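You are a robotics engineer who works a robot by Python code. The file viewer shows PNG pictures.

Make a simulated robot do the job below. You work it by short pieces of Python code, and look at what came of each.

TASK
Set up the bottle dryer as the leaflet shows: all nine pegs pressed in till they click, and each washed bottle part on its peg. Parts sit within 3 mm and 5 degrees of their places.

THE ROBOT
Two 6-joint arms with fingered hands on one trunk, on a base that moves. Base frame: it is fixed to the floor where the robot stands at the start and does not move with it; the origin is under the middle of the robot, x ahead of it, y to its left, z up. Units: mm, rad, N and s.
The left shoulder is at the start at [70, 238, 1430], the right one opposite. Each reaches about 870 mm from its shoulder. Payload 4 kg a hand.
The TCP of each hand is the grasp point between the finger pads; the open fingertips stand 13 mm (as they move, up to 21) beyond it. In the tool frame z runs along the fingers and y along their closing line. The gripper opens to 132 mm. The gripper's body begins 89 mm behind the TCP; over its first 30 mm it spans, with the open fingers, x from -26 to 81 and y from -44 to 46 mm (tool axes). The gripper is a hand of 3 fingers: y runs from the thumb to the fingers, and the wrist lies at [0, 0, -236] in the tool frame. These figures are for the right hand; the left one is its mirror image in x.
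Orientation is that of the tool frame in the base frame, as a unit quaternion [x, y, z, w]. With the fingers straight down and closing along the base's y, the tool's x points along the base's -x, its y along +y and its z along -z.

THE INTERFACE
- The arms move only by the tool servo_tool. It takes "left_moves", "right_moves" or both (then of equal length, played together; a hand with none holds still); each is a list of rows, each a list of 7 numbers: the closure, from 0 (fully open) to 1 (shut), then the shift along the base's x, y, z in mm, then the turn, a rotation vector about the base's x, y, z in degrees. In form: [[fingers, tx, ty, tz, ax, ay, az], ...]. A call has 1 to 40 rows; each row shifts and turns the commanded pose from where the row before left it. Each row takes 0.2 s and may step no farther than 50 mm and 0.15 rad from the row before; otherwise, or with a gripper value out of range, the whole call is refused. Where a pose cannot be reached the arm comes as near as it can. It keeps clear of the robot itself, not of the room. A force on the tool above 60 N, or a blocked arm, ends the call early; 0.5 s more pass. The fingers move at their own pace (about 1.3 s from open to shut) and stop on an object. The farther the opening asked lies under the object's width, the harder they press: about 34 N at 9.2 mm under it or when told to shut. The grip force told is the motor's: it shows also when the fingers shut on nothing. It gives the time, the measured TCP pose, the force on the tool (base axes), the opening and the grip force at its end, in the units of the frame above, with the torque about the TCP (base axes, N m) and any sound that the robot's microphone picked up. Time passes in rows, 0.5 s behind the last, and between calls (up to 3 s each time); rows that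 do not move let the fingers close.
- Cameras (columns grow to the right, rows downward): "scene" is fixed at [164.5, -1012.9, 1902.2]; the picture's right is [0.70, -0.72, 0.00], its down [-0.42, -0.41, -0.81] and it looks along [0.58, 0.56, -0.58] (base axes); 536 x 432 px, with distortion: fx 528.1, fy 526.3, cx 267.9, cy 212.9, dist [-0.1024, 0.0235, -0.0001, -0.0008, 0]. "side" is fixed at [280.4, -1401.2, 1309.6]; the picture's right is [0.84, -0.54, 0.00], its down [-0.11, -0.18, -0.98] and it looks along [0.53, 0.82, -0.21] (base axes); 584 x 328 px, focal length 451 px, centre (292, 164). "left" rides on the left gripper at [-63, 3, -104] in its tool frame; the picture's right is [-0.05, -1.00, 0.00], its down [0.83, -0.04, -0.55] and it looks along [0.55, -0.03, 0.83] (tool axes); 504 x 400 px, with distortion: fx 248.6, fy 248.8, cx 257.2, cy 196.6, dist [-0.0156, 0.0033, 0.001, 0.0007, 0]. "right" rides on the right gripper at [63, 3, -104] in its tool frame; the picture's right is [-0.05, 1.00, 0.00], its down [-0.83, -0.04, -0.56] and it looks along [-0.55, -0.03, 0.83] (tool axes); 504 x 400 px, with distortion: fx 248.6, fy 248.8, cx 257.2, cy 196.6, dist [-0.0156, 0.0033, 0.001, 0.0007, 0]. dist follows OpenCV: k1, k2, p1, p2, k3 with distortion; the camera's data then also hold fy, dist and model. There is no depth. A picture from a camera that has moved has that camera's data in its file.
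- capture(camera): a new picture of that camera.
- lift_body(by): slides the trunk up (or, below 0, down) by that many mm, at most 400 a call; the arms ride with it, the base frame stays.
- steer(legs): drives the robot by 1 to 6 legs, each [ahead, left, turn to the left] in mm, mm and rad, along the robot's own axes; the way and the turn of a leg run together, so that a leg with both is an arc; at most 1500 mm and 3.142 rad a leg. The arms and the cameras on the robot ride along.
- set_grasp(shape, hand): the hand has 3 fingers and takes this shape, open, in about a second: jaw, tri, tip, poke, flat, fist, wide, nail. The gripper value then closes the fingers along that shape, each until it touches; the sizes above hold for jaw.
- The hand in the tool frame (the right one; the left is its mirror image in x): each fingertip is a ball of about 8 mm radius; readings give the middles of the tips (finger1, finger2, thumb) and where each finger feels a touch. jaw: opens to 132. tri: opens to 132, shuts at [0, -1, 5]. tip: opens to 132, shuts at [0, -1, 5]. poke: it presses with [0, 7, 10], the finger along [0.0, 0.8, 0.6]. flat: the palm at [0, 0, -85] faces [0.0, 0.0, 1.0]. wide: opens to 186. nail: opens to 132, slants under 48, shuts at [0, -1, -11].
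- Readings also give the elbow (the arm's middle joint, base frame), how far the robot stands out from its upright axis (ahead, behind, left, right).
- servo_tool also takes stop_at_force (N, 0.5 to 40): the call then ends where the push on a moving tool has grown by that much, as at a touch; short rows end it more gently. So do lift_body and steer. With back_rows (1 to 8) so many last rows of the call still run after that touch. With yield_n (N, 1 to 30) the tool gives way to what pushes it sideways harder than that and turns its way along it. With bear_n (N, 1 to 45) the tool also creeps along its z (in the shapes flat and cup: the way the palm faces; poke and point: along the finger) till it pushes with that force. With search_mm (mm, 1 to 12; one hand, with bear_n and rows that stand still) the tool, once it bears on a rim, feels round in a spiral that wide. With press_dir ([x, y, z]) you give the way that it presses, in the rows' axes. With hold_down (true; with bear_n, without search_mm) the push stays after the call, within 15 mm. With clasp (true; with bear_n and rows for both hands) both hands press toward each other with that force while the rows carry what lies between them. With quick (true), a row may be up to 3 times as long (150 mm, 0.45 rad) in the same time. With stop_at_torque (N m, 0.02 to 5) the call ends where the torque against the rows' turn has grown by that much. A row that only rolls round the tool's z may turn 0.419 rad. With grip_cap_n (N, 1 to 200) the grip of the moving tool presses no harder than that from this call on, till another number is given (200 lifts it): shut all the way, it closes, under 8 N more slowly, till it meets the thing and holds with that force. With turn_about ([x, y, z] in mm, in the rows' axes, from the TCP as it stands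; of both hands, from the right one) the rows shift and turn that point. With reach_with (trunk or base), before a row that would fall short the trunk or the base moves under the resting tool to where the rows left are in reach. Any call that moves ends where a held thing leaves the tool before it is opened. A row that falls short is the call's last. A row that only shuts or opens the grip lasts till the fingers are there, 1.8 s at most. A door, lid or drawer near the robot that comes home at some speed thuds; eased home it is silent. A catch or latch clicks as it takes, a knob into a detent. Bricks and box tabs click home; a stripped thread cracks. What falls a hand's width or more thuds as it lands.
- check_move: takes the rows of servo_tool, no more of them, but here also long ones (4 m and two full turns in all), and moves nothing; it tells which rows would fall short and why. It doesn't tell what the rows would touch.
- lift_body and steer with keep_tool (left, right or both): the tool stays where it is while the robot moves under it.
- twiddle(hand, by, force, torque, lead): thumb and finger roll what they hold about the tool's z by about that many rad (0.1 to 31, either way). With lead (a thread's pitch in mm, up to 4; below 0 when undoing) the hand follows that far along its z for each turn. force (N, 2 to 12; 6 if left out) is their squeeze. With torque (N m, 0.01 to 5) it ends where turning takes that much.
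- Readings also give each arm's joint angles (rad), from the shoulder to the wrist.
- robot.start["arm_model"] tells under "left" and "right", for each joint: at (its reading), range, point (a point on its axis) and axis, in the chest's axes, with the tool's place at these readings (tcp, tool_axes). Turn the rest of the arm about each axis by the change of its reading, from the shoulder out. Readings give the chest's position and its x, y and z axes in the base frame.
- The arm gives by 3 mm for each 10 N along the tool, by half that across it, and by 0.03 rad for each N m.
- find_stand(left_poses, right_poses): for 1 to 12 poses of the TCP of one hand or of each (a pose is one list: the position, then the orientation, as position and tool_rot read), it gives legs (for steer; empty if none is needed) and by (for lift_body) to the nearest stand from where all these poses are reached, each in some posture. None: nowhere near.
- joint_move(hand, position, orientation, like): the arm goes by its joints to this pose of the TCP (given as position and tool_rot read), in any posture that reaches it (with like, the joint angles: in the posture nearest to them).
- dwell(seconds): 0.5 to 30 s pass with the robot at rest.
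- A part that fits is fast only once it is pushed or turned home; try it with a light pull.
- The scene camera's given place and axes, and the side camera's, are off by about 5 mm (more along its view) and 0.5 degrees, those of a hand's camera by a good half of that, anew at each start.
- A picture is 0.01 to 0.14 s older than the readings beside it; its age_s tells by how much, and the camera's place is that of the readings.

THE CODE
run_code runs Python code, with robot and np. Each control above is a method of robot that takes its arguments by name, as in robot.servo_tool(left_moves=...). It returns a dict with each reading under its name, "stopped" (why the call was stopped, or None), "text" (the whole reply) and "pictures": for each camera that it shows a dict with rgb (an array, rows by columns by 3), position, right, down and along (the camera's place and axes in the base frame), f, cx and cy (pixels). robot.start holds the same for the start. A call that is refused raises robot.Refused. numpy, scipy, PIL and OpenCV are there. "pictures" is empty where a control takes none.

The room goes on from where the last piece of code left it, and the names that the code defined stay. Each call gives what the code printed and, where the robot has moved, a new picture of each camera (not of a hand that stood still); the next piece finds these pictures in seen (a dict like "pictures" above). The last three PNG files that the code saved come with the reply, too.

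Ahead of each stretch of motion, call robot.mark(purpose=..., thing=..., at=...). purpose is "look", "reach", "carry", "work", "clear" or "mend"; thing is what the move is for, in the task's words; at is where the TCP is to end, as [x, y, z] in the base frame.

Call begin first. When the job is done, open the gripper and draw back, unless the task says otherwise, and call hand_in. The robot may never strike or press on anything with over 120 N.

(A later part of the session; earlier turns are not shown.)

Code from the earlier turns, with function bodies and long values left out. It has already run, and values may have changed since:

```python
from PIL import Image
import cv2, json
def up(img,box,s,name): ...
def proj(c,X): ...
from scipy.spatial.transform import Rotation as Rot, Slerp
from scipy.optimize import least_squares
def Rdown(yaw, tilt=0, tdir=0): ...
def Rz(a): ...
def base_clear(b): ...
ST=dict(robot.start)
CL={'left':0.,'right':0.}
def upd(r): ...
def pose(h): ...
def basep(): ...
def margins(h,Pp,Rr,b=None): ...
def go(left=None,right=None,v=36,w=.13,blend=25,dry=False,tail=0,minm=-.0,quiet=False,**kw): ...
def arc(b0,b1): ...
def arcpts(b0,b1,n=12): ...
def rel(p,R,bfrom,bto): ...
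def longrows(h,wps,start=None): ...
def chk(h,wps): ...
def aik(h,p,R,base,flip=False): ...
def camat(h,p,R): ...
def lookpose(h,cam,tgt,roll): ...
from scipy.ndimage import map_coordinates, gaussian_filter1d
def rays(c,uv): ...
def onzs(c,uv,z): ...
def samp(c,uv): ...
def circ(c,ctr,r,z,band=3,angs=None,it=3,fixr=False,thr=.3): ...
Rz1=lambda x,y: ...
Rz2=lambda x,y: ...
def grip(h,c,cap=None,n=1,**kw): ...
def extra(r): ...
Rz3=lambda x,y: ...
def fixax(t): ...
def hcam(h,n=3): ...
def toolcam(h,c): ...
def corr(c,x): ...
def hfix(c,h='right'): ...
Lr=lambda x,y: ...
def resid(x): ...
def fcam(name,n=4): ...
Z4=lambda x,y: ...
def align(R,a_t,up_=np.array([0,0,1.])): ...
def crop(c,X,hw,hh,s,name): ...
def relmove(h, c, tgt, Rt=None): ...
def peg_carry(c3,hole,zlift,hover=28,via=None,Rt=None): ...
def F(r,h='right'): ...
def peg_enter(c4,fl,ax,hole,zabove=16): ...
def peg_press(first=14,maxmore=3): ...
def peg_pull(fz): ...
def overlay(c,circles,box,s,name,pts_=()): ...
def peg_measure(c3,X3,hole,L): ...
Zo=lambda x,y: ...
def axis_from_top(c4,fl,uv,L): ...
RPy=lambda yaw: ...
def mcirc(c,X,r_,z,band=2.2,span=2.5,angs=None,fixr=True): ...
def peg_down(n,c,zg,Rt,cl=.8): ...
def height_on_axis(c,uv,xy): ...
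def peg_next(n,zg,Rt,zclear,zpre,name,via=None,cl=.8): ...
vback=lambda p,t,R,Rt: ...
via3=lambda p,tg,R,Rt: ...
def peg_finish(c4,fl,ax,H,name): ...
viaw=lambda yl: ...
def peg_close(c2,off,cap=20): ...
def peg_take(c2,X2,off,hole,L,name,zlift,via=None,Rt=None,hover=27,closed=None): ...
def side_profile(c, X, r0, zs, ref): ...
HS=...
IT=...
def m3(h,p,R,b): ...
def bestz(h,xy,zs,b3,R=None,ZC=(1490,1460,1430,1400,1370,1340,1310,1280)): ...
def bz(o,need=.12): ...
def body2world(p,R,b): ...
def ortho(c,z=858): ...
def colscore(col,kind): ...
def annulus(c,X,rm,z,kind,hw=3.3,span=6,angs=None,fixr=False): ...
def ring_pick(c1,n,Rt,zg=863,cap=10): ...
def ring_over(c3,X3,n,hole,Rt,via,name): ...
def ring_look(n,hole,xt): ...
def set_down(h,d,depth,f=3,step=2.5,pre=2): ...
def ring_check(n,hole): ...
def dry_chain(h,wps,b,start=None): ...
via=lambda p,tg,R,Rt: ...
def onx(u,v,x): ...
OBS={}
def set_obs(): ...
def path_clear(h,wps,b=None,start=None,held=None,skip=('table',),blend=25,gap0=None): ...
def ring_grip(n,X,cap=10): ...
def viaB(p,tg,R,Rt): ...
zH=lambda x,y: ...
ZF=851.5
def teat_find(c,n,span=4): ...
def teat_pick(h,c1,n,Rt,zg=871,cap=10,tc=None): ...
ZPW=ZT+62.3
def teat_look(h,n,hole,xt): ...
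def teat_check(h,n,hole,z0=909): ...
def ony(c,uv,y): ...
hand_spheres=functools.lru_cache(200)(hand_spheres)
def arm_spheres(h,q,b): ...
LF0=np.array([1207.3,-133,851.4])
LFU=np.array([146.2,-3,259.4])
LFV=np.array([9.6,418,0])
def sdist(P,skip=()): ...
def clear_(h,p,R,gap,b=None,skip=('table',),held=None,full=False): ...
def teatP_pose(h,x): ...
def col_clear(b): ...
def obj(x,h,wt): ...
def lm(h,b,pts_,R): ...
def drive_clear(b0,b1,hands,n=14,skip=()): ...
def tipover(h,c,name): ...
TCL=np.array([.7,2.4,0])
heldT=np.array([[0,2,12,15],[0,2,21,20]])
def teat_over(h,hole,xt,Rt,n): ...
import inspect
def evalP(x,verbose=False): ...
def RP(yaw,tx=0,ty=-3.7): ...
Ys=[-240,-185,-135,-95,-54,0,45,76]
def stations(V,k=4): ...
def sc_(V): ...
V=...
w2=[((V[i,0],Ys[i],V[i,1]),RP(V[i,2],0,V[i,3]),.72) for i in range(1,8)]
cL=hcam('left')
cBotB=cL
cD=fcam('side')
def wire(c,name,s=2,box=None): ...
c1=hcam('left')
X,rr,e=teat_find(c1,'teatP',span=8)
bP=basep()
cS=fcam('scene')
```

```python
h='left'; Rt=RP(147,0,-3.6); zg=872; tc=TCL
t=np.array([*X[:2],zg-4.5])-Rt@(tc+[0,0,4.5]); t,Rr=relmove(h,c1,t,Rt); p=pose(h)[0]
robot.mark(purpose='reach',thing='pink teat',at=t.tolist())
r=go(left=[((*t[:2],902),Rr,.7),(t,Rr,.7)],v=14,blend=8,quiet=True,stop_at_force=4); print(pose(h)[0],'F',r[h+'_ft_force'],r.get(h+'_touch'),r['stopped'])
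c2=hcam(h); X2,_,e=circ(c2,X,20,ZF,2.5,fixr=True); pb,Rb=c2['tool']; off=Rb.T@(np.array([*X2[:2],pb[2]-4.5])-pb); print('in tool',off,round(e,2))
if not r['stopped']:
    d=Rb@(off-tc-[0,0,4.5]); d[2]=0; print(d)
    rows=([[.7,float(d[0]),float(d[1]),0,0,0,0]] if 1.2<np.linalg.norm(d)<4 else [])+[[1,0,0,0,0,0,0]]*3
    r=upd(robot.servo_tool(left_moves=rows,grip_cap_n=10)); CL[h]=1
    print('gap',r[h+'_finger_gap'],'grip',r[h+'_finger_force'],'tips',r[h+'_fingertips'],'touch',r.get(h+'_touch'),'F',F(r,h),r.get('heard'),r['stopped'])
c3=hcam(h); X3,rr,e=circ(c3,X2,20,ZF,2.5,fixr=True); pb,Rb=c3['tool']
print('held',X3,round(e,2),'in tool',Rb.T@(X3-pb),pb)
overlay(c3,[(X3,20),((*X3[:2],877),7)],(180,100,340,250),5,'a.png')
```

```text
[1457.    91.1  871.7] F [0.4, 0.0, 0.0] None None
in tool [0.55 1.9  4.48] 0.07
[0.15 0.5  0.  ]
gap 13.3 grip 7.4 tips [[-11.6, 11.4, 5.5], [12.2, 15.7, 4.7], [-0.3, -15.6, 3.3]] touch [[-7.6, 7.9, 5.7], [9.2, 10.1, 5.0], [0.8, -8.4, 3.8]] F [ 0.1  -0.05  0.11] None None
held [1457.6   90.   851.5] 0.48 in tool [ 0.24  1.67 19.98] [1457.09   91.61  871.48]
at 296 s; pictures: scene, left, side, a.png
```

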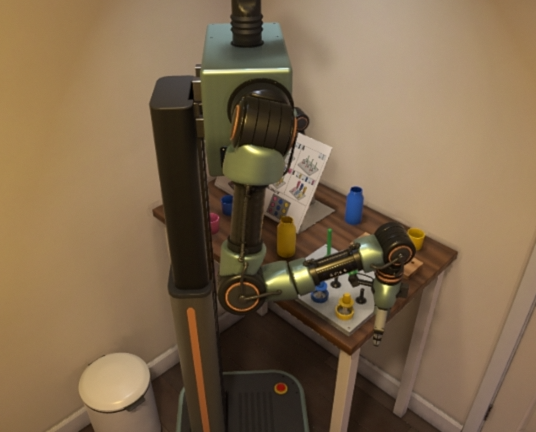

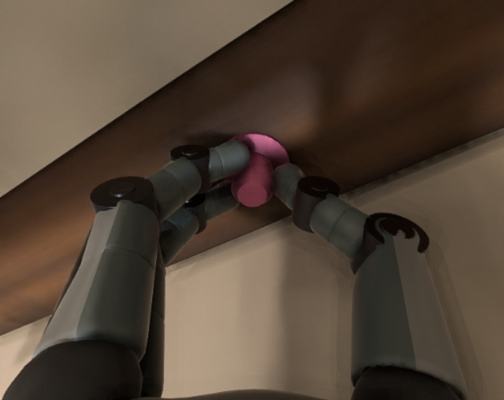

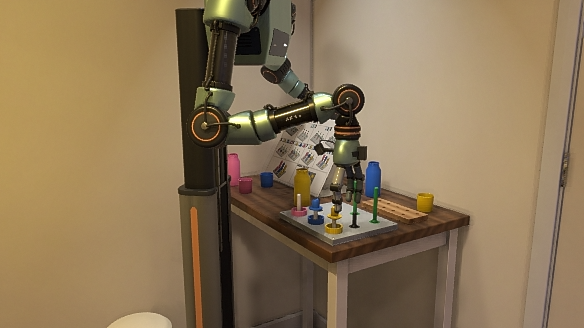

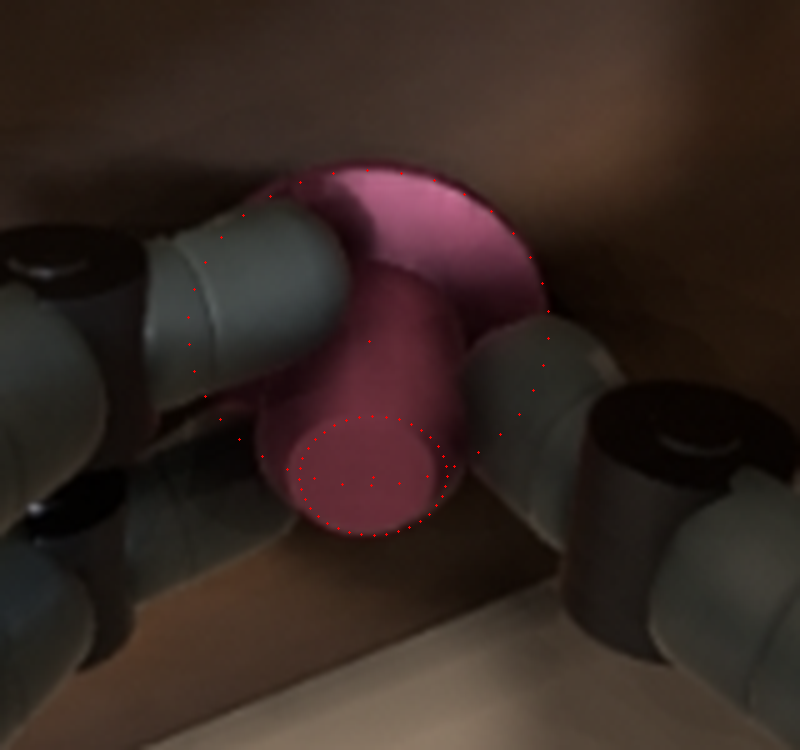

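```python
xt=Rb.T@(np.array([*X3[:2],ZF])-pb); axT=Rb.T@np.array([0,0,-1.]); print(xt,axT,heldT)
res=[]
for hd in (-40,-45,-50,-55,-60,-65):
  for bx in range(620,760,15):
    for by in range(-400,-270,15):
        b3=(bx,by,hd); bc=base_clear((*b3,0))
        if bc<35: continue
        Rw=Rdown(150)
        m1=min(aik('left',np.array([*HS['wL'],z]),Rw,(*b3,1488.5))[1] for z in (930,960))
        if m1<.12: continue
        m2=max((min(aik('left',np.array([*IT['capY'],z]),Rdown(180+hd),(*b3,zc))[1] for z in (890,)),zc) for zc in (1400,1370,1340,1310,1280,1250))
        res.append((round(min(m1,m2[0]),2),b3,round(m1,2),round(m2[0],2),m2[1],round(bc)))
res.sort(reverse=True)
for x in res[:12]: print(x)
```

```text
[ 0.24  1.67 19.98] [-0.05  0.03  1.  ] [[ 0  2 12 15]
 [ 0  2 21 20]]
(0.31, (635, -355, -45), 0.31, 0.32, 1280, 72)
(0.31, (635, -385, -40), 0.32, 0.31, 1250, 88)
(0.31, (620, -355, -50), 0.31, 0.33, 1280, 70)
(0.31, (620, -385, -45), 0.32, 0.31, 1250, 89)
(0.31, (620, -400, -45), 0.32, 0.31, 1280, 80)
(0.3, (665, -340, -40), 0.3, 0.33, 1280, 58)
(0.3, (650, -325, -45), 0.3, 0.34, 1280, 40)
(0.3, (650, -340, -40), 0.33, 0.3, 1250, 61)
(0.3, (650, -370, -40), 0.3, 0.34, 1280, 86)
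(0.3, (650, -385, -40), 0.3, 0.32, 1280, 77)
(0.3, (635, -325, -50), 0.3, 0.34, 1280, 38)
(0.3, (635, -340, -45), 0.32, 0.3, 1250, 57)
at 296 s; pictures: none, as the robot has not moved
```

```python
p,R=pose('left'); OBS.pop('teatP',None)
w3=[(p+[-3,-3,22],RP(146,0,-3.7),1),((1448,62,916),RP(145,0,-4),1)]+[((V[i,0],Ys[i],V[i,1]+(4 if i<3 else 0)),RP(V[i,2],0,V[i,3]),1) for i in range(5,0,-1)]+[((1395,-245,1028),RP(112,0,-3),1)]
print(path_clear('left',w3,bP,blend=15,gap0=16,held=heldT))
bQ=(662,-345,-43,bP[3]); bm=(765,-300,-43,bP[3]); pr,Rr_=pose('right')
pe,Re=np.array(w3[-1][0],float),w3[-1][1]
print(drive_clear(bP,bm,{'left':(pe,Re,16,heldT),'right':(pr,Rr_,72,None)}))
print(drive_clear(bm,bQ,{'left':(*rel(pe,Re,bP,bm),16,heldT),'right':(*rel(pr,Rr_,bP,bm),72,None)}))
print(rel(pe,Re,bP,bQ)[0])
```

```text
clear 11.5 (botB at [1419. -195. 1025.]), margin 0.13
[(np.float64(40.92483636181697), 'base'), (52.370349513584074, 'col'), (14.9, 'left:botB'), (118.9, 'right:teatYp')]
[(np.float64(39.27806139532129), 'base'), (150.9449641055296, 'col'), (24.3, 'left:gM'), (220.7, 'right:table')]
[1192.55 -400.78 1028.  ]
at 296 s; pictures: none, as the robot has not moved
```

```python
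w3[-2]=((1428,-183,1033),RP(105,0,-5),1); w3[-1]=((1402,-245,1040),RP(112,0,-10),1); w3[-3]=((1431.5,-137,1000),RP(115,0,-3.1),1)
s=path_clear('left',w3,bP,blend=15,gap0=16,held=heldT); print(s)
assert float(s.split()[1])>13
robot.mark(purpose='carry',thing='pink teat',at=[1402,-245,1040])
r=go(left=w3,v=14,w=.08,blend=15)
c=hcam('left'); pb,Rb=c['tool']; 
up(c['rgb'],(180,100,340,250),5,'a.png')
```

```text
clear 13.7 (wallB at [1457.   91.  872.]), margin 0.17
left rows 31 min margin 0.166 at 31 q end [-0.    0.27  0.    1.98  0.16 -1.84 -1.94] elbow [1157.  -21. 1180.]
t 303.0 stopped: None base [ 864.2 -191.6  -42.7 1489.5]
  left [1402.2 -246.3 1040.5] z [0.175, 0.01, -0.985] x [0.37, -0.927, 0.057] F [0.5, 0.5, 0.8] M [-0.04, -0.02, -0.01] gap 12.5 grip 10.2
     q [-0.01, 0.265, 0.0, 1.991, 0.145, -1.852, -1.946] tips [[-11.4, 11.3, 5.1], [12.1, 14.8, 4.4], [-0.3, -15.6, 3.3]]
  + left_touch [[-7.0, 6.6, 5.7], [8.3, 10.1, 5.3], [1.2, -8.8, 4.4]]
  + left joints allow a turn about the tool's z of [1.047, -4.887]
at 303 s; pictures: scene, left, side, a.png
```

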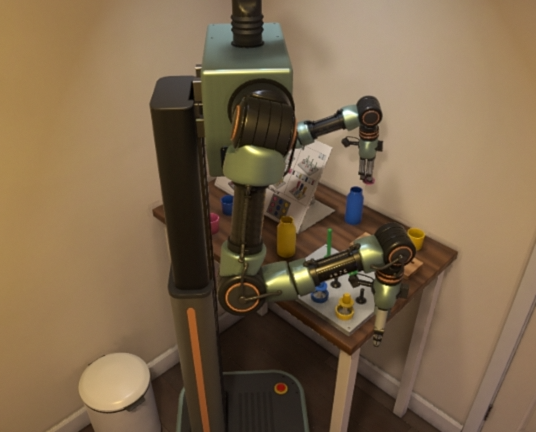

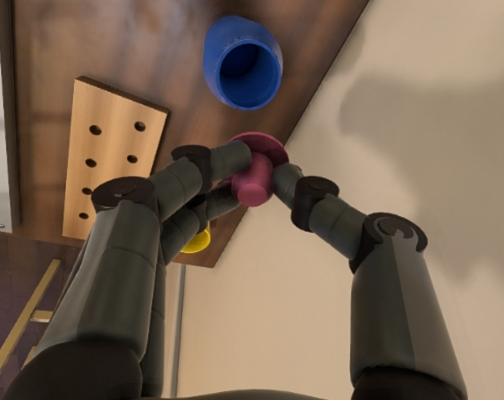

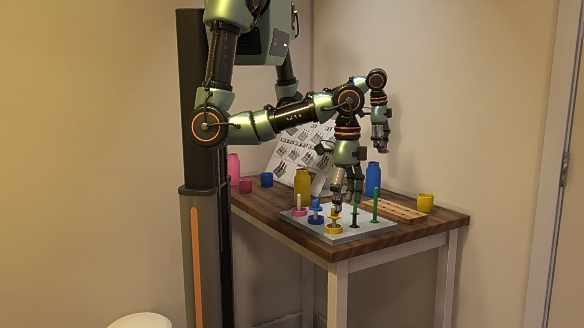

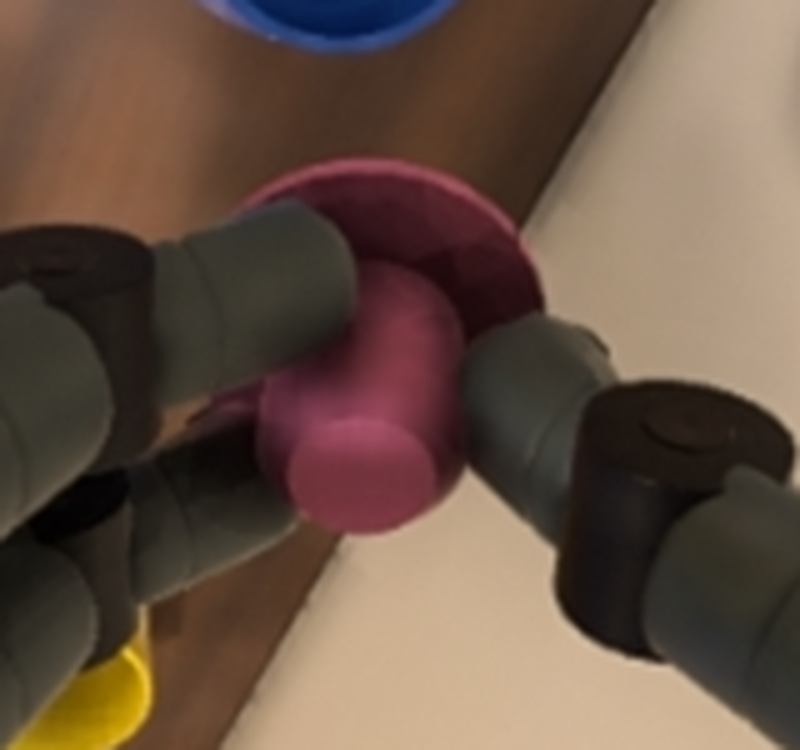

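```python
cBotB2=c
robot.mark(purpose='carry',thing='pink teat',at=[*HS['wL'],958])
r=upd(robot.steer(legs=[arc(basep(),bm),arc(bm,bQ)])); print(r['stopped'],basep(),pose('left')[0])
Rt=align(Rdown(150)@axT,np.array([0,0,-1.]))@Rdown(150) if False else None
R0=Rdown(150); a=R0@axT; v=np.cross(a,[0,0,-1.]); Rt=Rot.from_rotvec(v/np.linalg.norm(v)*np.arcsin(np.linalg.norm(v))).as_matrix()@R0; print(Rt@axT)
tg=np.array([*HS['wL'],ZPW+3.5+8])-Rt@xt; print(tg)
w4=[((1110,-345,1015),RP(135,0,-6),1),(tg+[0,0,24],Rt,1),(tg,Rt,1)]
print(path_clear('left',w4,blend=15,gap0=16,held=heldT,skip=('wL',)))
```

```text
None (666.5, -355.6, -42.857243075785576, 1488.7) [1197.3 -404.1 1041. ]
[ 0.  0. -1.]
[1018.9  -287.42  958.08]
clear 15.5 (gM at [1153. -374. 1028.]), margin 0.16
at 306 s; pictures: scene, right, left, side
```

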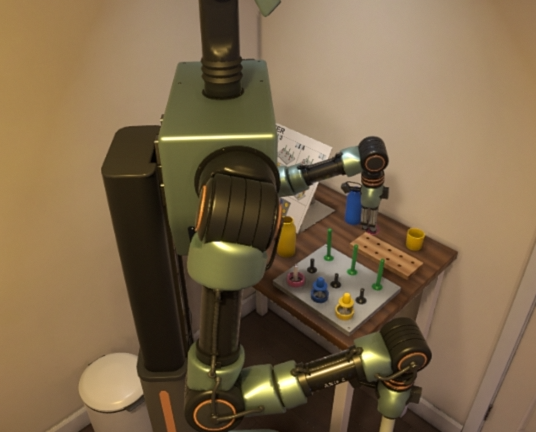

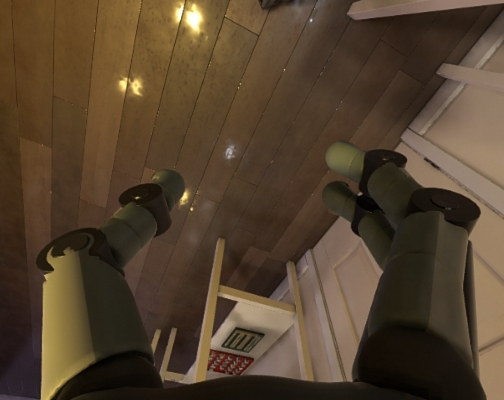

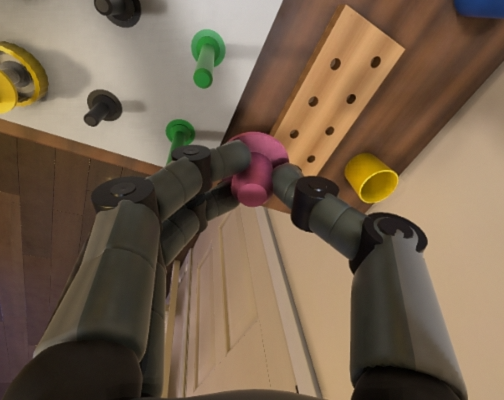

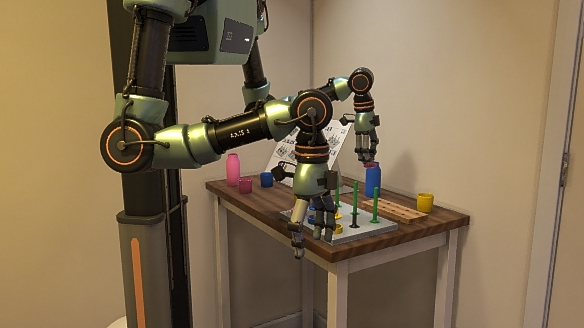

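```python
cCapY=hcam('left')
w4=[((1110,-345,1020),RP(135,0,-6),1),(tg+[0,0,24],Rt,1),(tg,Rt,1)]
r=go(left=w4,v=30,blend=15)
c4,X4,Hc=teat_look('left','teatP','wL',xt)
```

```text
Traceback (most recent call last):
  File "code114", line 1, in <module>
    cCapY=hcam('left')
  File "code21", line 9, in hcam
    m=camat(h,p,R)
  File "code11", line 7, in camat
    c={k:v for k,v in R0.items() if k!='rgb'}; t=CAMT[h]
                      ^^^^^^^^
AttributeError: 'numpy.ndarray' object has no attribute 'items'. Did you mean: 'item'?
at 306 s; pictures: none, as the robot has not moved
```

```python
print({k:v for k,v in robot.start['pictures']['right'].items() if k!='rgb'})
names=[n for n,f in list(globals().items()) if inspect.isfunction(f) and f.__globals__ is globals()]
used=set()
for n in names:
    f=globals()[n]
    def walk(co):
        s=set(co.co_names)
        for k in co.co_consts:
            if hasattr(k,'co_names'): s|=walk(k)
        return s
    used|=walk(f.__code__)
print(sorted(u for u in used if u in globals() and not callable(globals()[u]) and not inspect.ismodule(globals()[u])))
print(sorted(names))
```

```text
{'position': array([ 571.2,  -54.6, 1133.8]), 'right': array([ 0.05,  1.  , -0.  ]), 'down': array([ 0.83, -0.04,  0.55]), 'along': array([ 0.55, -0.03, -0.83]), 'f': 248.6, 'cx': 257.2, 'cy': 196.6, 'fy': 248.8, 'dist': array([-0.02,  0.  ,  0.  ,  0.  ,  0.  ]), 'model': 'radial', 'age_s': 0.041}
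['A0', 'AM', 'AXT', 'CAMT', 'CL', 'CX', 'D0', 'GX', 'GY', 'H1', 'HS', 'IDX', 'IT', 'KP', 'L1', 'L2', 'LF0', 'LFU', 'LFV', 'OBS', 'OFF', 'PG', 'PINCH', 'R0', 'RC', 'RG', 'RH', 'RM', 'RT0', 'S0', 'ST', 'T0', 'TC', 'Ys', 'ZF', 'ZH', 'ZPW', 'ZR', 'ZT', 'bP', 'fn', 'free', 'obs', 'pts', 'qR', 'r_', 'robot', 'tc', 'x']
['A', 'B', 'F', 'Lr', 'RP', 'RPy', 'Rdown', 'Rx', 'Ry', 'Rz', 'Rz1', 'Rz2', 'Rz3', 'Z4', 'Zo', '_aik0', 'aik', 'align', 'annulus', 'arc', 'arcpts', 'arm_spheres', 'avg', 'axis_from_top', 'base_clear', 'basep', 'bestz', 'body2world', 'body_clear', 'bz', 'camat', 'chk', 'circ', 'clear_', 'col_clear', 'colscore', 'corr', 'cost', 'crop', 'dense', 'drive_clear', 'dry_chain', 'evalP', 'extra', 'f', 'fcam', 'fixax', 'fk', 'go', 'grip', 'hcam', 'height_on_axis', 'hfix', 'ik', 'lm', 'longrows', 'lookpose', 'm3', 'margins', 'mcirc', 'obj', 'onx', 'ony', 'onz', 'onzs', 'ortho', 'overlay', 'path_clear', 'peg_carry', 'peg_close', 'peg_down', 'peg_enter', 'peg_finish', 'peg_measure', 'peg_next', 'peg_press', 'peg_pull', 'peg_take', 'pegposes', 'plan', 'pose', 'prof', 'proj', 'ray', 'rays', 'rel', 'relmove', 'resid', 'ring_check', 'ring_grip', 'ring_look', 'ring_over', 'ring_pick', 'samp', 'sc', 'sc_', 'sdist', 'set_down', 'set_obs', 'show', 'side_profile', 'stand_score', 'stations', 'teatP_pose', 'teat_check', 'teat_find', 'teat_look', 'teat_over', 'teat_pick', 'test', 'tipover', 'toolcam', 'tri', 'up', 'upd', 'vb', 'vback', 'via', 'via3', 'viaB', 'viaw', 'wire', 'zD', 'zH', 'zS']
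at 306 s; pictures: none, as the robot has not moved
```

```python
R0=dict(robot.start['pictures']['right'])
cCapY=hcam('left')
w4=[((1110,-345,1020),RP(135,0,-6),1),(tg+[0,0,24],Rt,1),(tg,Rt,1)]
r=go(left=w4,v=30,blend=15)
c4,X4,Hc=teat_look('left','teatP','wL',xt)
```

```text
left rows 11 min margin 0.159 at 1 q end [-0.72  0.3   0.    2.26  0.17 -1.48 -1.16] elbow [ 813.  -39. 1238.]
t 308.3 stopped: None base [ 666.8 -355.5  -42.9 1487.8]
  left [1020.1 -285.7  958.9] z [0.065, -0.003, -0.998] x [0.864, -0.501, 0.058] F [-0.2, 0.0, 0.2] M [0.03, 0.01, -0.01] gap 12.5 grip 9.8
     q [-0.698, 0.288, 0.0, 2.257, 0.168, -1.497, -1.166] tips [[-11.4, 11.3, 5.1], [12.1, 14.8, 4.4], [-0.3, -15.6, 3.3]]
  + left_touch [[-7.5, 6.4, 4.6], [8.5, 10.0, 5.2], [1.1, -8.9, 3.3]]
  + left joints allow a turn about the tool's z of [1.745, -4.014]
teat [1019.91 -286.81  938.65] 0.16 slip [-0.9   0.43  0.  ] flange [1017.64 -286.09  865.3 ] 0.19 ring [1018.49 -285.79  880.8 ] 0.59 [('gM', [-0.3, 0.5])]
at 308 s; pictures: scene, left, side, a.png
```

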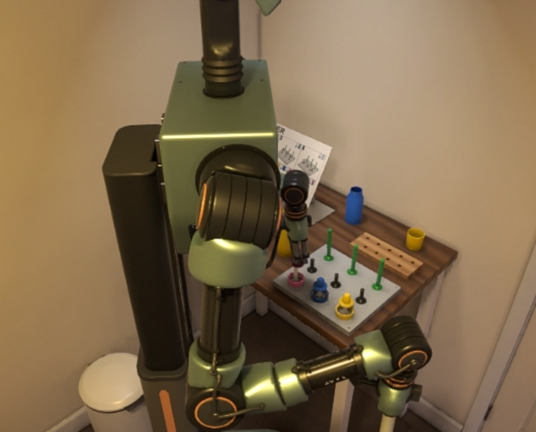

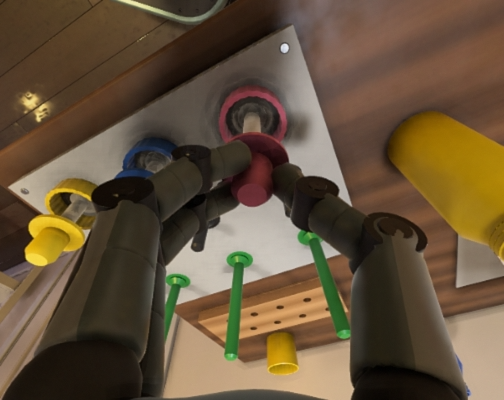

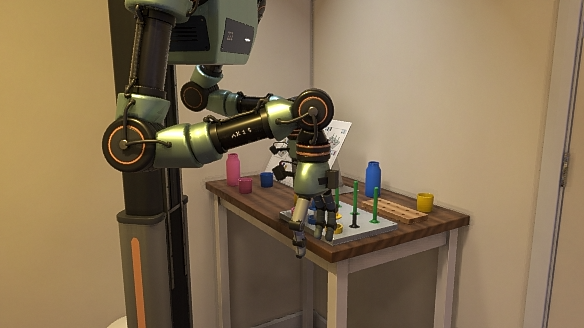

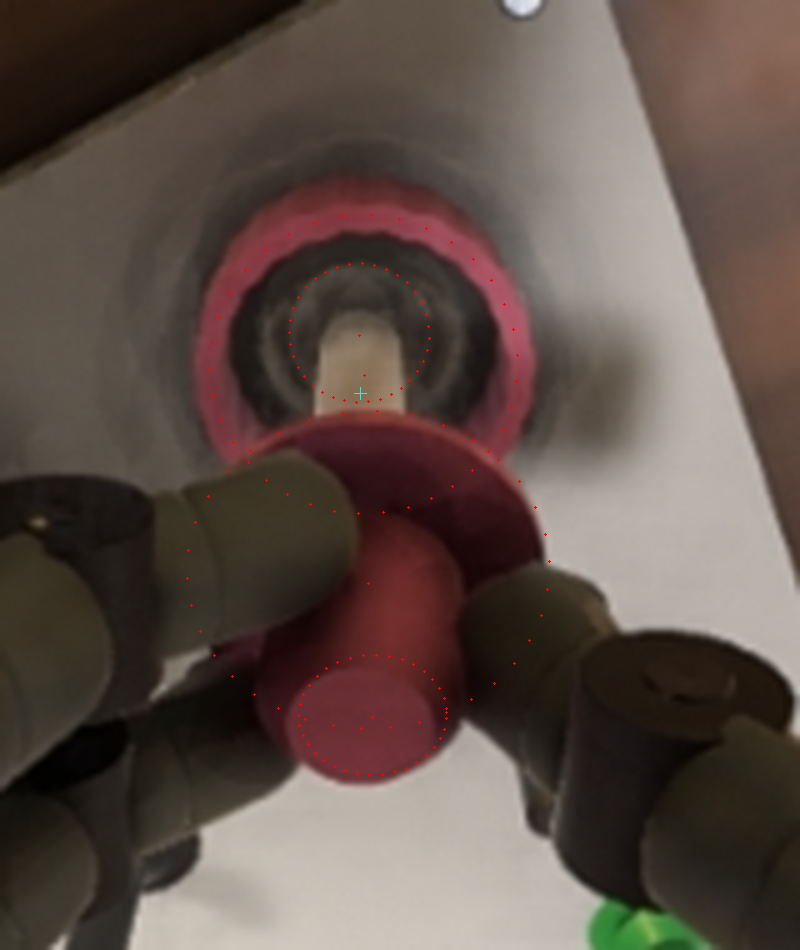

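```python
r=set_down('left',[-1.8,.9],42,f=2.5,step=4,pre=3)
c4,X4,Hc=teat_look('left','teatP','wL',xt)
```

```text
down 26.8 [1016.1 -284.5  932.1] F [0.2, 0.5, 2.0] [[-6.7, 7.1, 4.4], [8.1, 9.3, 4.8], [0.8, -9.9, 4.5]] stopped in row 9 (left hand):  None
teat [1015.78 -285.59  911.62] 0.06 slip [-1.17  0.07  0.  ] flange [1016.39 -285.39  865.3 ] 0.13 ring [1017.17 -285.08  880.8 ] 0.47 [('kM', [-2.0, 1.5]), ('gM', [-1.3, 0.6]), ('gL', [-0.2, 1.8])]
at 311 s; pictures: scene, left, side, a.png
```

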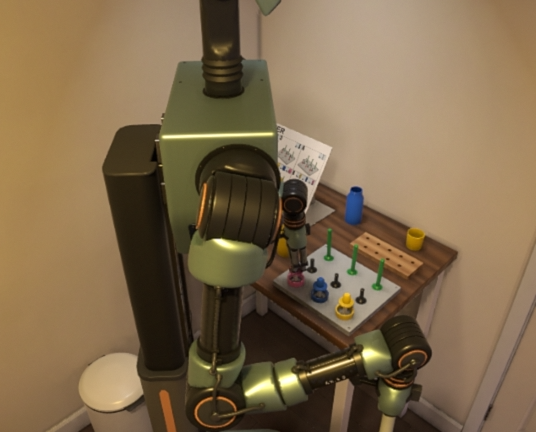

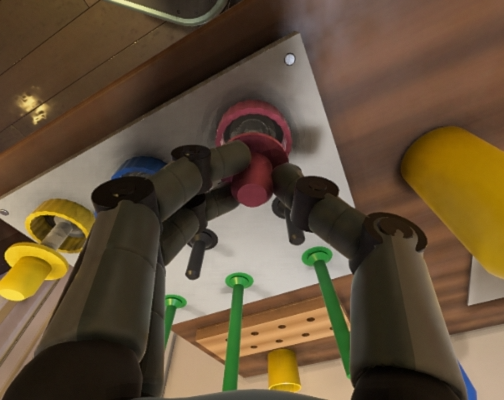

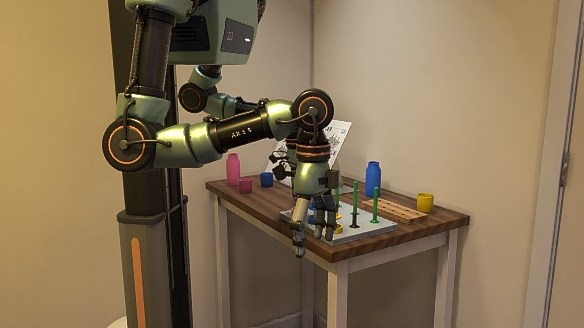

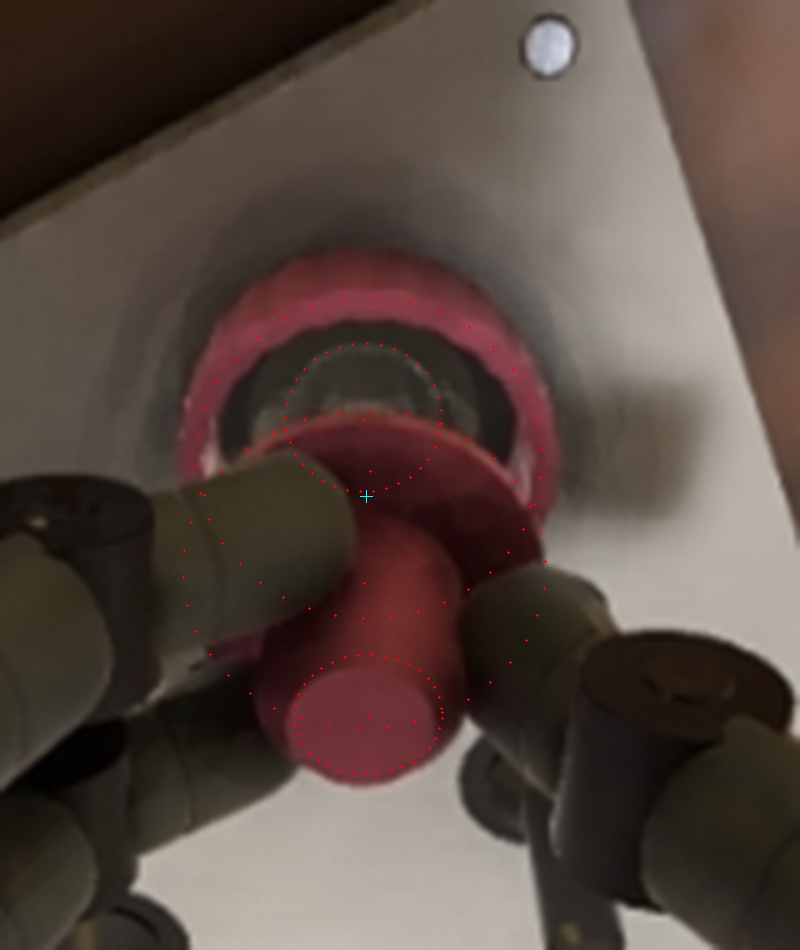

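```python
robot.mark(purpose='clear',thing='pink teat',at=[1016,-284.5,975])
r=grip('left',.7)
print(r['left_finger_gap'],r.get('heard'),r['left_ft_force'])
c=teat_check('left','teatP','wL',z0=911); OBS['teatPp']=(*HS['wL'],20,938)
crop(cBotB,(*IT['botB'],930),75,70,6,'b.png'); crop(cBotB,(*IT['capY'],875),40,40,10,'c.png')
```

```text
38.6 None [0.8, -0.1, -1.1]
908 [1018.5  -287.14  908.  ] 20.57 0.14
911 [1017.36 -286.6   911.  ] 19.94 0.12
914 [1015.42 -285.6   914.  ] 19.56 0.09
flange [1017.28 -286.57  911.  ] top [1017.39 -286.76  936.  ] 7.09 0.08 ring [1017.15 -285.59  880.8 ]
at 312 s; pictures: scene, left, side, a.png, b.png, c.png
```

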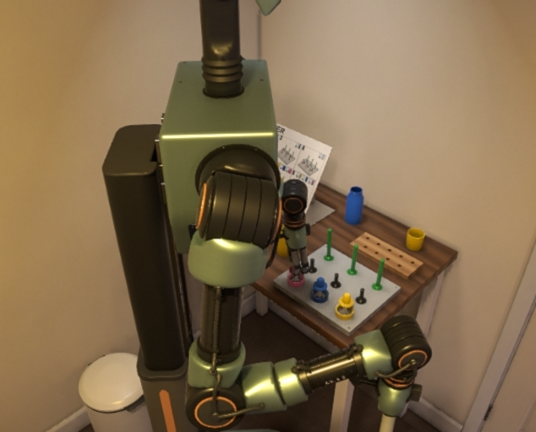

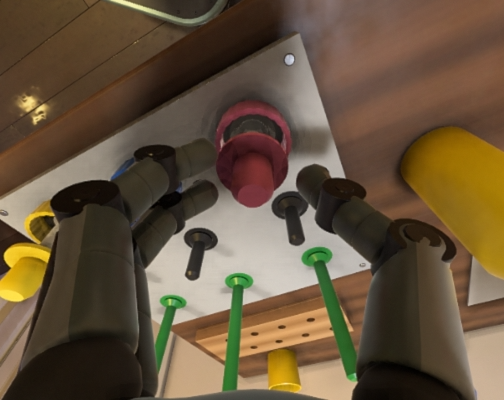

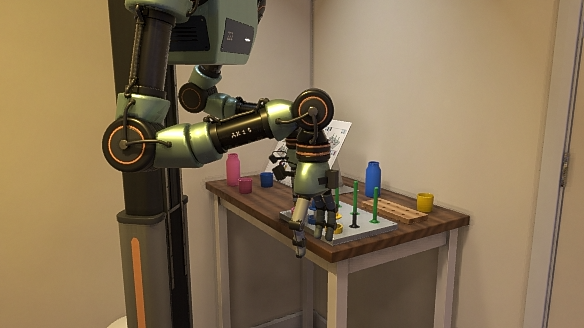

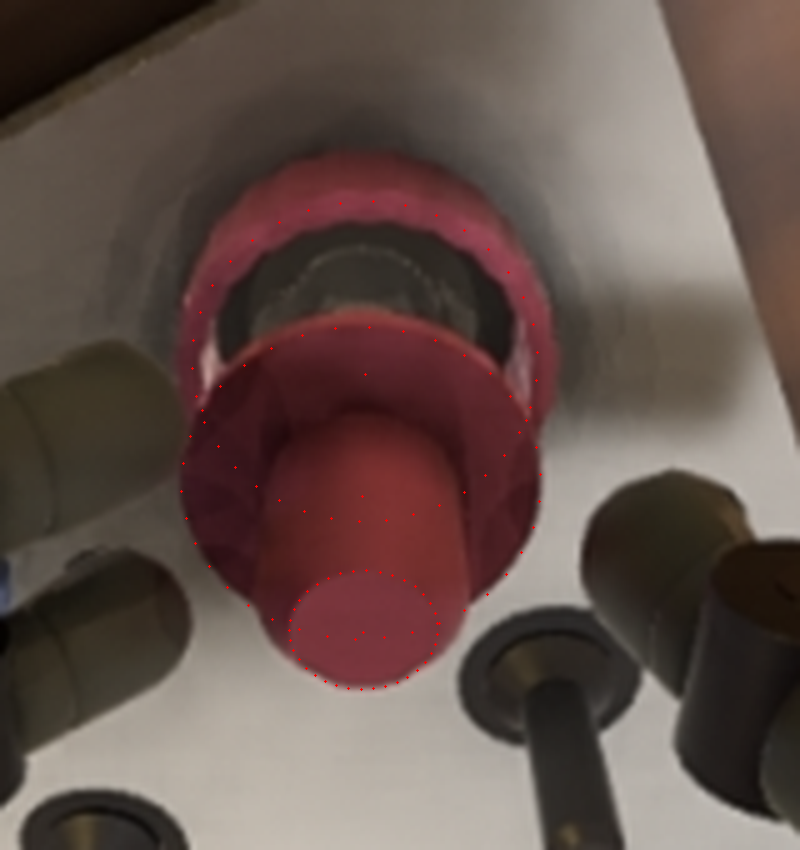

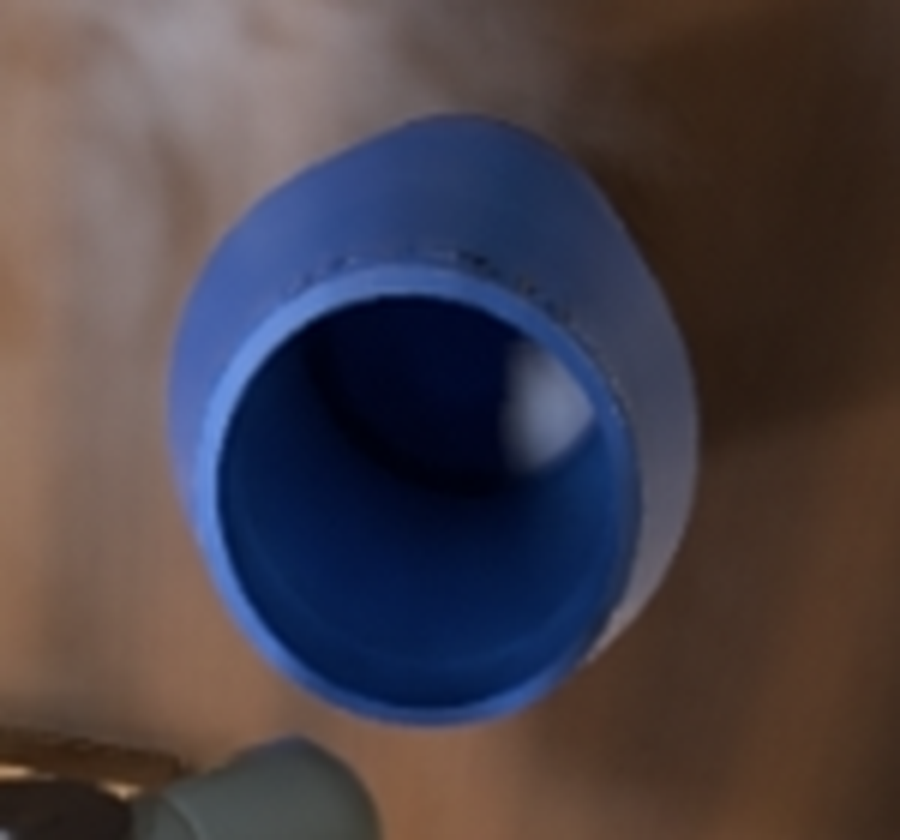

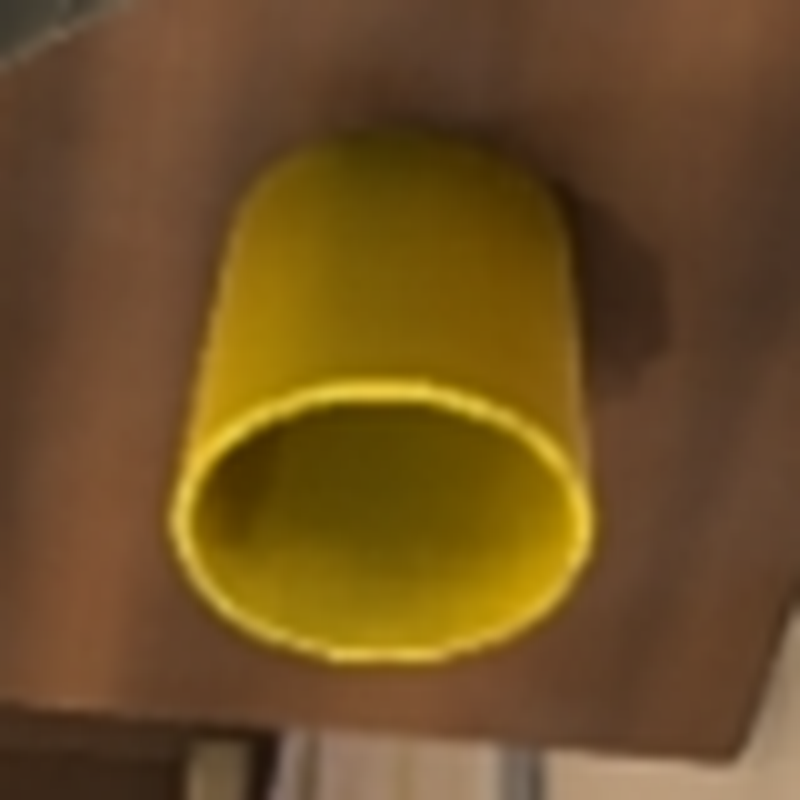

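```python
def _basis(a):
    a=np.array(a,float); a/=np.linalg.norm(a); u=np.cross(a,[1,0,0] if abs(a[0])<.8 else [0,1,0]); u/=np.linalg.norm(u); return a,u,np.cross(a,u)
_AN=np.radians(np.arange(0,360,4))
def ring3(C,a,r,s):
    a,u,v=_basis(a); return np.array(C,float)+a*s+r*(np.cos(_AN)[:,None]*u+np.sin(_AN)[:,None]*v)
def hulls(c,C,a,pf):
    U=[proj(c,ring3(C,a,r,s)).astype(np.float32) for r,s in pf]
    return [cv2.convexHull(np.vstack([U[i],U[i+1]]))[:,0].astype(float) for i in range(len(U)-1)]
def sdpoly(H,P):
    A_=H; B_=np.roll(H,-1,0); E=B_-A_; L=(E*E).sum(1)+1e-12; D=P[:,None]-A_[None]
    t=np.clip((D*E).sum(2)/L,0,1); d=np.linalg.norm(D-t[...,None]*E,axis=2).min(1)
    cr=E[None,:,0]*D[...,1]-E[None,:,1]*D[...,0]; ins=(cr>=-1e-9).all(1)|(cr<=1e-9).all(1)
    return np.where(ins,-d,d)
def sdall(Hs,P): return np.min([sdpoly(H,P) for H in Hs],0)
def polysamp(H,step=2.):
    Q=np.vstack([H,H[:1]]); L=np.r_[0,np.cumsum(np.linalg.norm(np.diff(Q,axis=0),axis=1))]; t=np.arange(0,L[-1],step)
    g=lambda t:np.stack([np.interp(t%L[-1],L,Q[:,k]) for k in(0,1)],1)
    P=g(t); T=g(t+1)-g(t-1); N=np.stack([T[:,1],-T[:,0]],1); N/=np.linalg.norm(N,axis=1,keepdims=True)+1e-9
    if ((P-H.mean(0))*N).sum(1).mean()<0: N=-N
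    return P,N
def iscol(col,k):
    r,g,b=col[...,0]+3,col[...,1]+3,col[...,2]+3
    return {'Y':(b<.36*g)&(g>.62*r),'B':(b>1.22*r)&(b>1.15*g),'P':(r>1.45*g)&(b>.95*g)}[k]
def fingmask(c,P,hands,mg=1.5):
    m=np.zeros(len(P),bool)
    for h,(p,R) in hands.items():
        S=hand_spheres(h,round(ST[h+'_finger_gap']))[:27]; S=np.vstack([S]+[(S[i:i+1]+S[i+1:i+2])/2 for i in range(26) if i%9!=8])
        X=S[:,:3]@R.T+p; dep=(X-c['position'])@c['along']; ok=dep>15
        U=proj(c,X[ok]); rad=c['f']*S[ok,3]/dep[ok]*np.sqrt(1+((U-[c['cx'],c['cy']])**2).sum(1)/c['f']**2)**.5+mg
        m|=(np.linalg.norm(P[:,None]-U[None],axis=2)<rad[None]).any(1)
    return m
def edgepts(c,P,N,k,band,mode='sil'):
    t=np.arange(-band-1.5,band+1.51,.25); col=samp(c,P[:,None]+N[:,None]*t[None,:,None]); cs=gaussian_filter1d(col,2,axis=1)
    g=np.linalg.norm(np.gradient(cs,axis=1),axis=2); n=len(t); sh=6
    if mode=='sil':
        ic=iscol(cs,k); okj=np.zeros_like(ic); okj[:,sh:-sh]=ic[:,:-2*sh]&~ic[:,2*sh:]
    else: okj=np.zeros(g.shape,bool); okj[:,sh:-sh]=True
    if mode in('up','down'):
        lum=np.gradient(cs.sum(2),axis=1); okj&=(lum>0) if mode=='up' else (lum<0)
    j=(g*okj).argmax(1); i=np.arange(len(P)); gm=g[i,j]
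    w=np.clip(g-.55*gm[:,None],0,None)*(np.abs(np.arange(n)[None]-j[:,None])<=5); te=(w*t).sum(1)/(w.sum(1)+1e-9)
    ok=okj[i,j]&(gm>1.0)&(P[:,0]>4)&(P[:,1]>4)&(P[:,0]<c['rgb'].shape[1]-5)&(P[:,1]<c['rgb'].shape[0]-5)
    return P+N*te[:,None],ok
def revfit(cams,model,x0,k,bands=(5,3,2,1.5),prior=None,hands=None,sel=None):
    # model(x)->(C,a,profile,[(r,s,mode)] extra circles); cams: list of pictures
    x=np.array(x0,float)
    for band in bands:
        C,a,pf,ex=model(x); M=[]
        for ci,c in enumerate(cams):
            Hs=hulls(c,C,a,pf); PN=[polysamp(H) for H in Hs]; P=np.vstack([p for p,n in PN]); N=np.vstack([n for p,n in PN]); on=sdall(Hs,P)>-.12; P,N=P[on],N[on]
            _,iu=np.unique((P/1.6).round(),axis=0,return_index=True); P,N=P[iu],N[iu]
            hd=hands[ci] if hands else {}
            E,ok=edgepts(c,P,N,k,band); ok&=~fingmask(c,P,hd)
            if sel is not None: ok&=sel(c,P)
            M.append((c,None,E[ok]))
            for ei,(r,s,mode) in enumerate(ex):
                H=cv2.convexHull(proj(c,ring3(C,a,r,s)).astype(np.float32))[:,0].astype(float); P,N=polysamp(H)
                E,ok=edgepts(c,P,N,k,min(band,2.5),mode); ok&=~fingmask(c,P,hd)&(sdall(Hs,P)<-1.); M.append((c,ei,E[ok]))
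        def res(x):
            C,a,pf,ex=model(x); o=[]
            for c,ei,E in M:
                if len(E)==0: continue
                if ei is None: o.append(sdall(hulls(c,C,a,pf),E))
                else: o.append(sdpoly(cv2.convexHull(proj(c,ring3(C,a,*ex[ei][:2])).astype(np.float32))[:,0].astype(float),E))
            if prior is not None: o.append(np.array(prior(x),float))
            return np.concatenate(o)
        J=lambda x:np.stack([(res(x+e*.05)-res(x-e*.05))/.1 for e in np.eye(len(x))],1)
        s=least_squares(res,x,jac=J,loss='soft_l1' if band>2.5 else 'cauchy',f_scale=.35,max_nfev=12); x=s.x
    cov=np.linalg.pinv(s.jac.T@s.jac); return x,float(np.median(np.abs(s.fun))),M,np.sqrt(np.diag(cov))*.3
def revshow(c,model,x,M,name,s=6,pad=14,pts_=(),circles=()):
    C,a,pf,ex=model(x); Hs=hulls(c,C,a,pf); A_=np.vstack(Hs+[proj(c,ring3(Cc,[0,0,1],r,0)) for Cc,r in circles]); lo=np.floor(A_.min(0)-pad).astype(int); hi=np.ceil(A_.max(0)+pad).astype(int); box=(*lo,*hi)
    s=min(s,900/max(hi-lo)); im=Image.fromarray(c['rgb']).crop(box); im=np.array(im.resize((int(im.width*s),int(im.height*s)),Image.LANCZOS))
    T=lambda U:[(int((u-lo[0]+.5)*s),int((v-lo[1]+.5)*s)) for u,v in U]
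    for r,s_ in list(pf)+[e[:2] for e in ex]:
        for q in T(proj(c,ring3(C,a,r,s_))[::2]): cv2.circle(im,q,1,(255,0,0),-1)
    for Cc,r in circles:
        for q in T(proj(c,ring3(Cc,[0,0,1],r,0))[::2]): cv2.circle(im,q,1,(255,0,255),-1)
    for cc,ei,E in M:
        if cc is c:
            for q in T(E): cv2.circle(im,q,1,(0,255,255),-1)
    for X in pts_: cv2.drawMarker(im,T(proj(c,X))[0],(0,255,0),cv2.MARKER_CROSS,12,1)
    Image.fromarray(im).save(name)
cNow=c
mod=lambda x:((x[0],x[1],847),(0,0,1),[(x[3]-2,0),(x[3],2.5),(x[4],x[2])],[])
for cc,nm in ((cBotB,'a'),(cCapY,'b')):
    x,e,M,sd=revfit([cc],mod,[1419,-438,53,23,25],'Y',bands=(6,4,2.5,1.5)); print(x,e,sd)
x,e,M,sd=revfit([cBotB,cCapY],mod,x,'Y'); print(x,e,sd); revshow(cBotB,mod,x,M,'a.png',10); revshow(cCapY,mod,x,M,'b.png',10)
```

```text
[1416.52 -435.01   52.06   25.14   27.32] 0.09908395632427383 [0.08 0.45 0.39 0.2  0.12]
[1418.85 -435.12   50.55   24.83   27.26] 0.12311586482308988 [0.27 0.11 0.29 0.18 0.15]
[1416.54 -434.35   52.58   24.5    27.22] 0.21674365088246458 [0.09 0.09 0.16 0.12 0.1 ]
at 312 s; pictures: a.png, b.png
```

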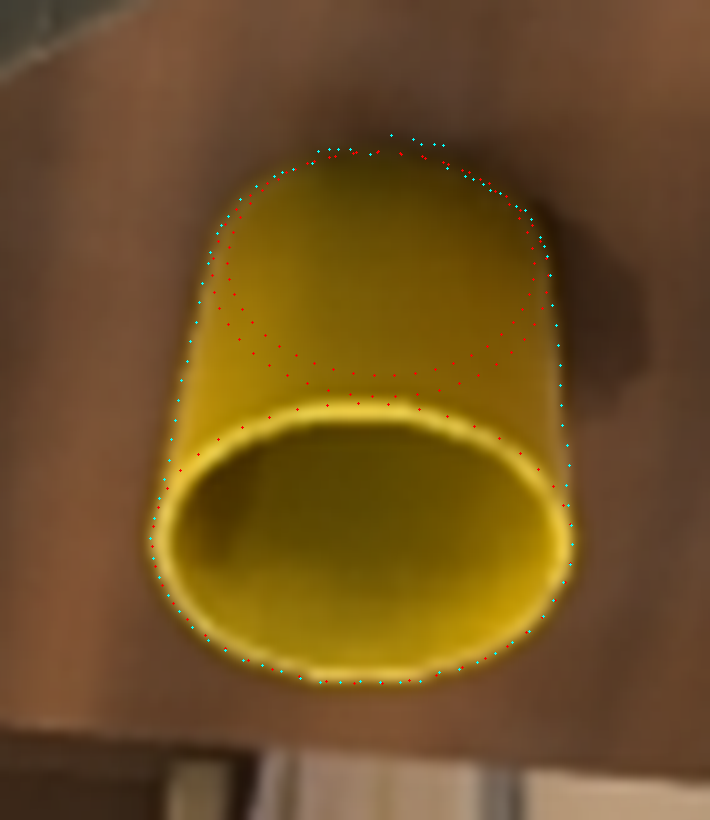

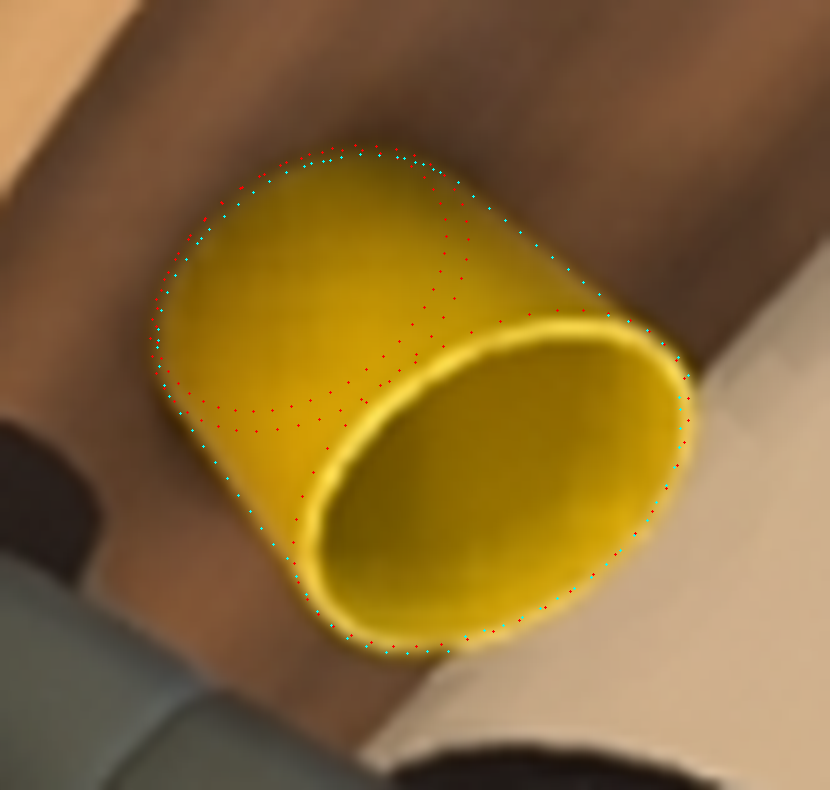

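```python
IT['capY']=(1416.8,-434.6)
modb=lambda x:((x[0],x[1],847),(0,0,1),[(x[3]-3,0),(x[3],4),(x[3],x[5]),(x[4],x[6]),(x[4],x[2])],[(x[4],x[2],'down'),(x[7],x[2],'up')])
pri=lambda x:[(x[6]-110)/3,(x[5]-92)/5]
cS=fcam('scene'); cD=fcam('side')
x,e,M,sd=revfit([cBotB,cBotB2,cS,cD],modb,[1394.5,-211.8,125,26,20,93,110,17.5],'B',prior=pri,bands=(7,4,2.5,1.5)); print(x,e,sd); xb_=x
revshow(cBotB,modb,x,M,'a.png',8); revshow(cS,modb,x,M,'b.png',12);  revshow(cBotB2,modb,x,M,'c.png',8)
```

```text
[1392.92 -211.23  128.46   28.24   20.07   98.53  110.05   18.05] 0.22103347272544627 [0.02 0.03 0.12 0.03 0.03 0.29 0.9  0.02]
at 312 s; pictures: a.png, b.png, c.png
```

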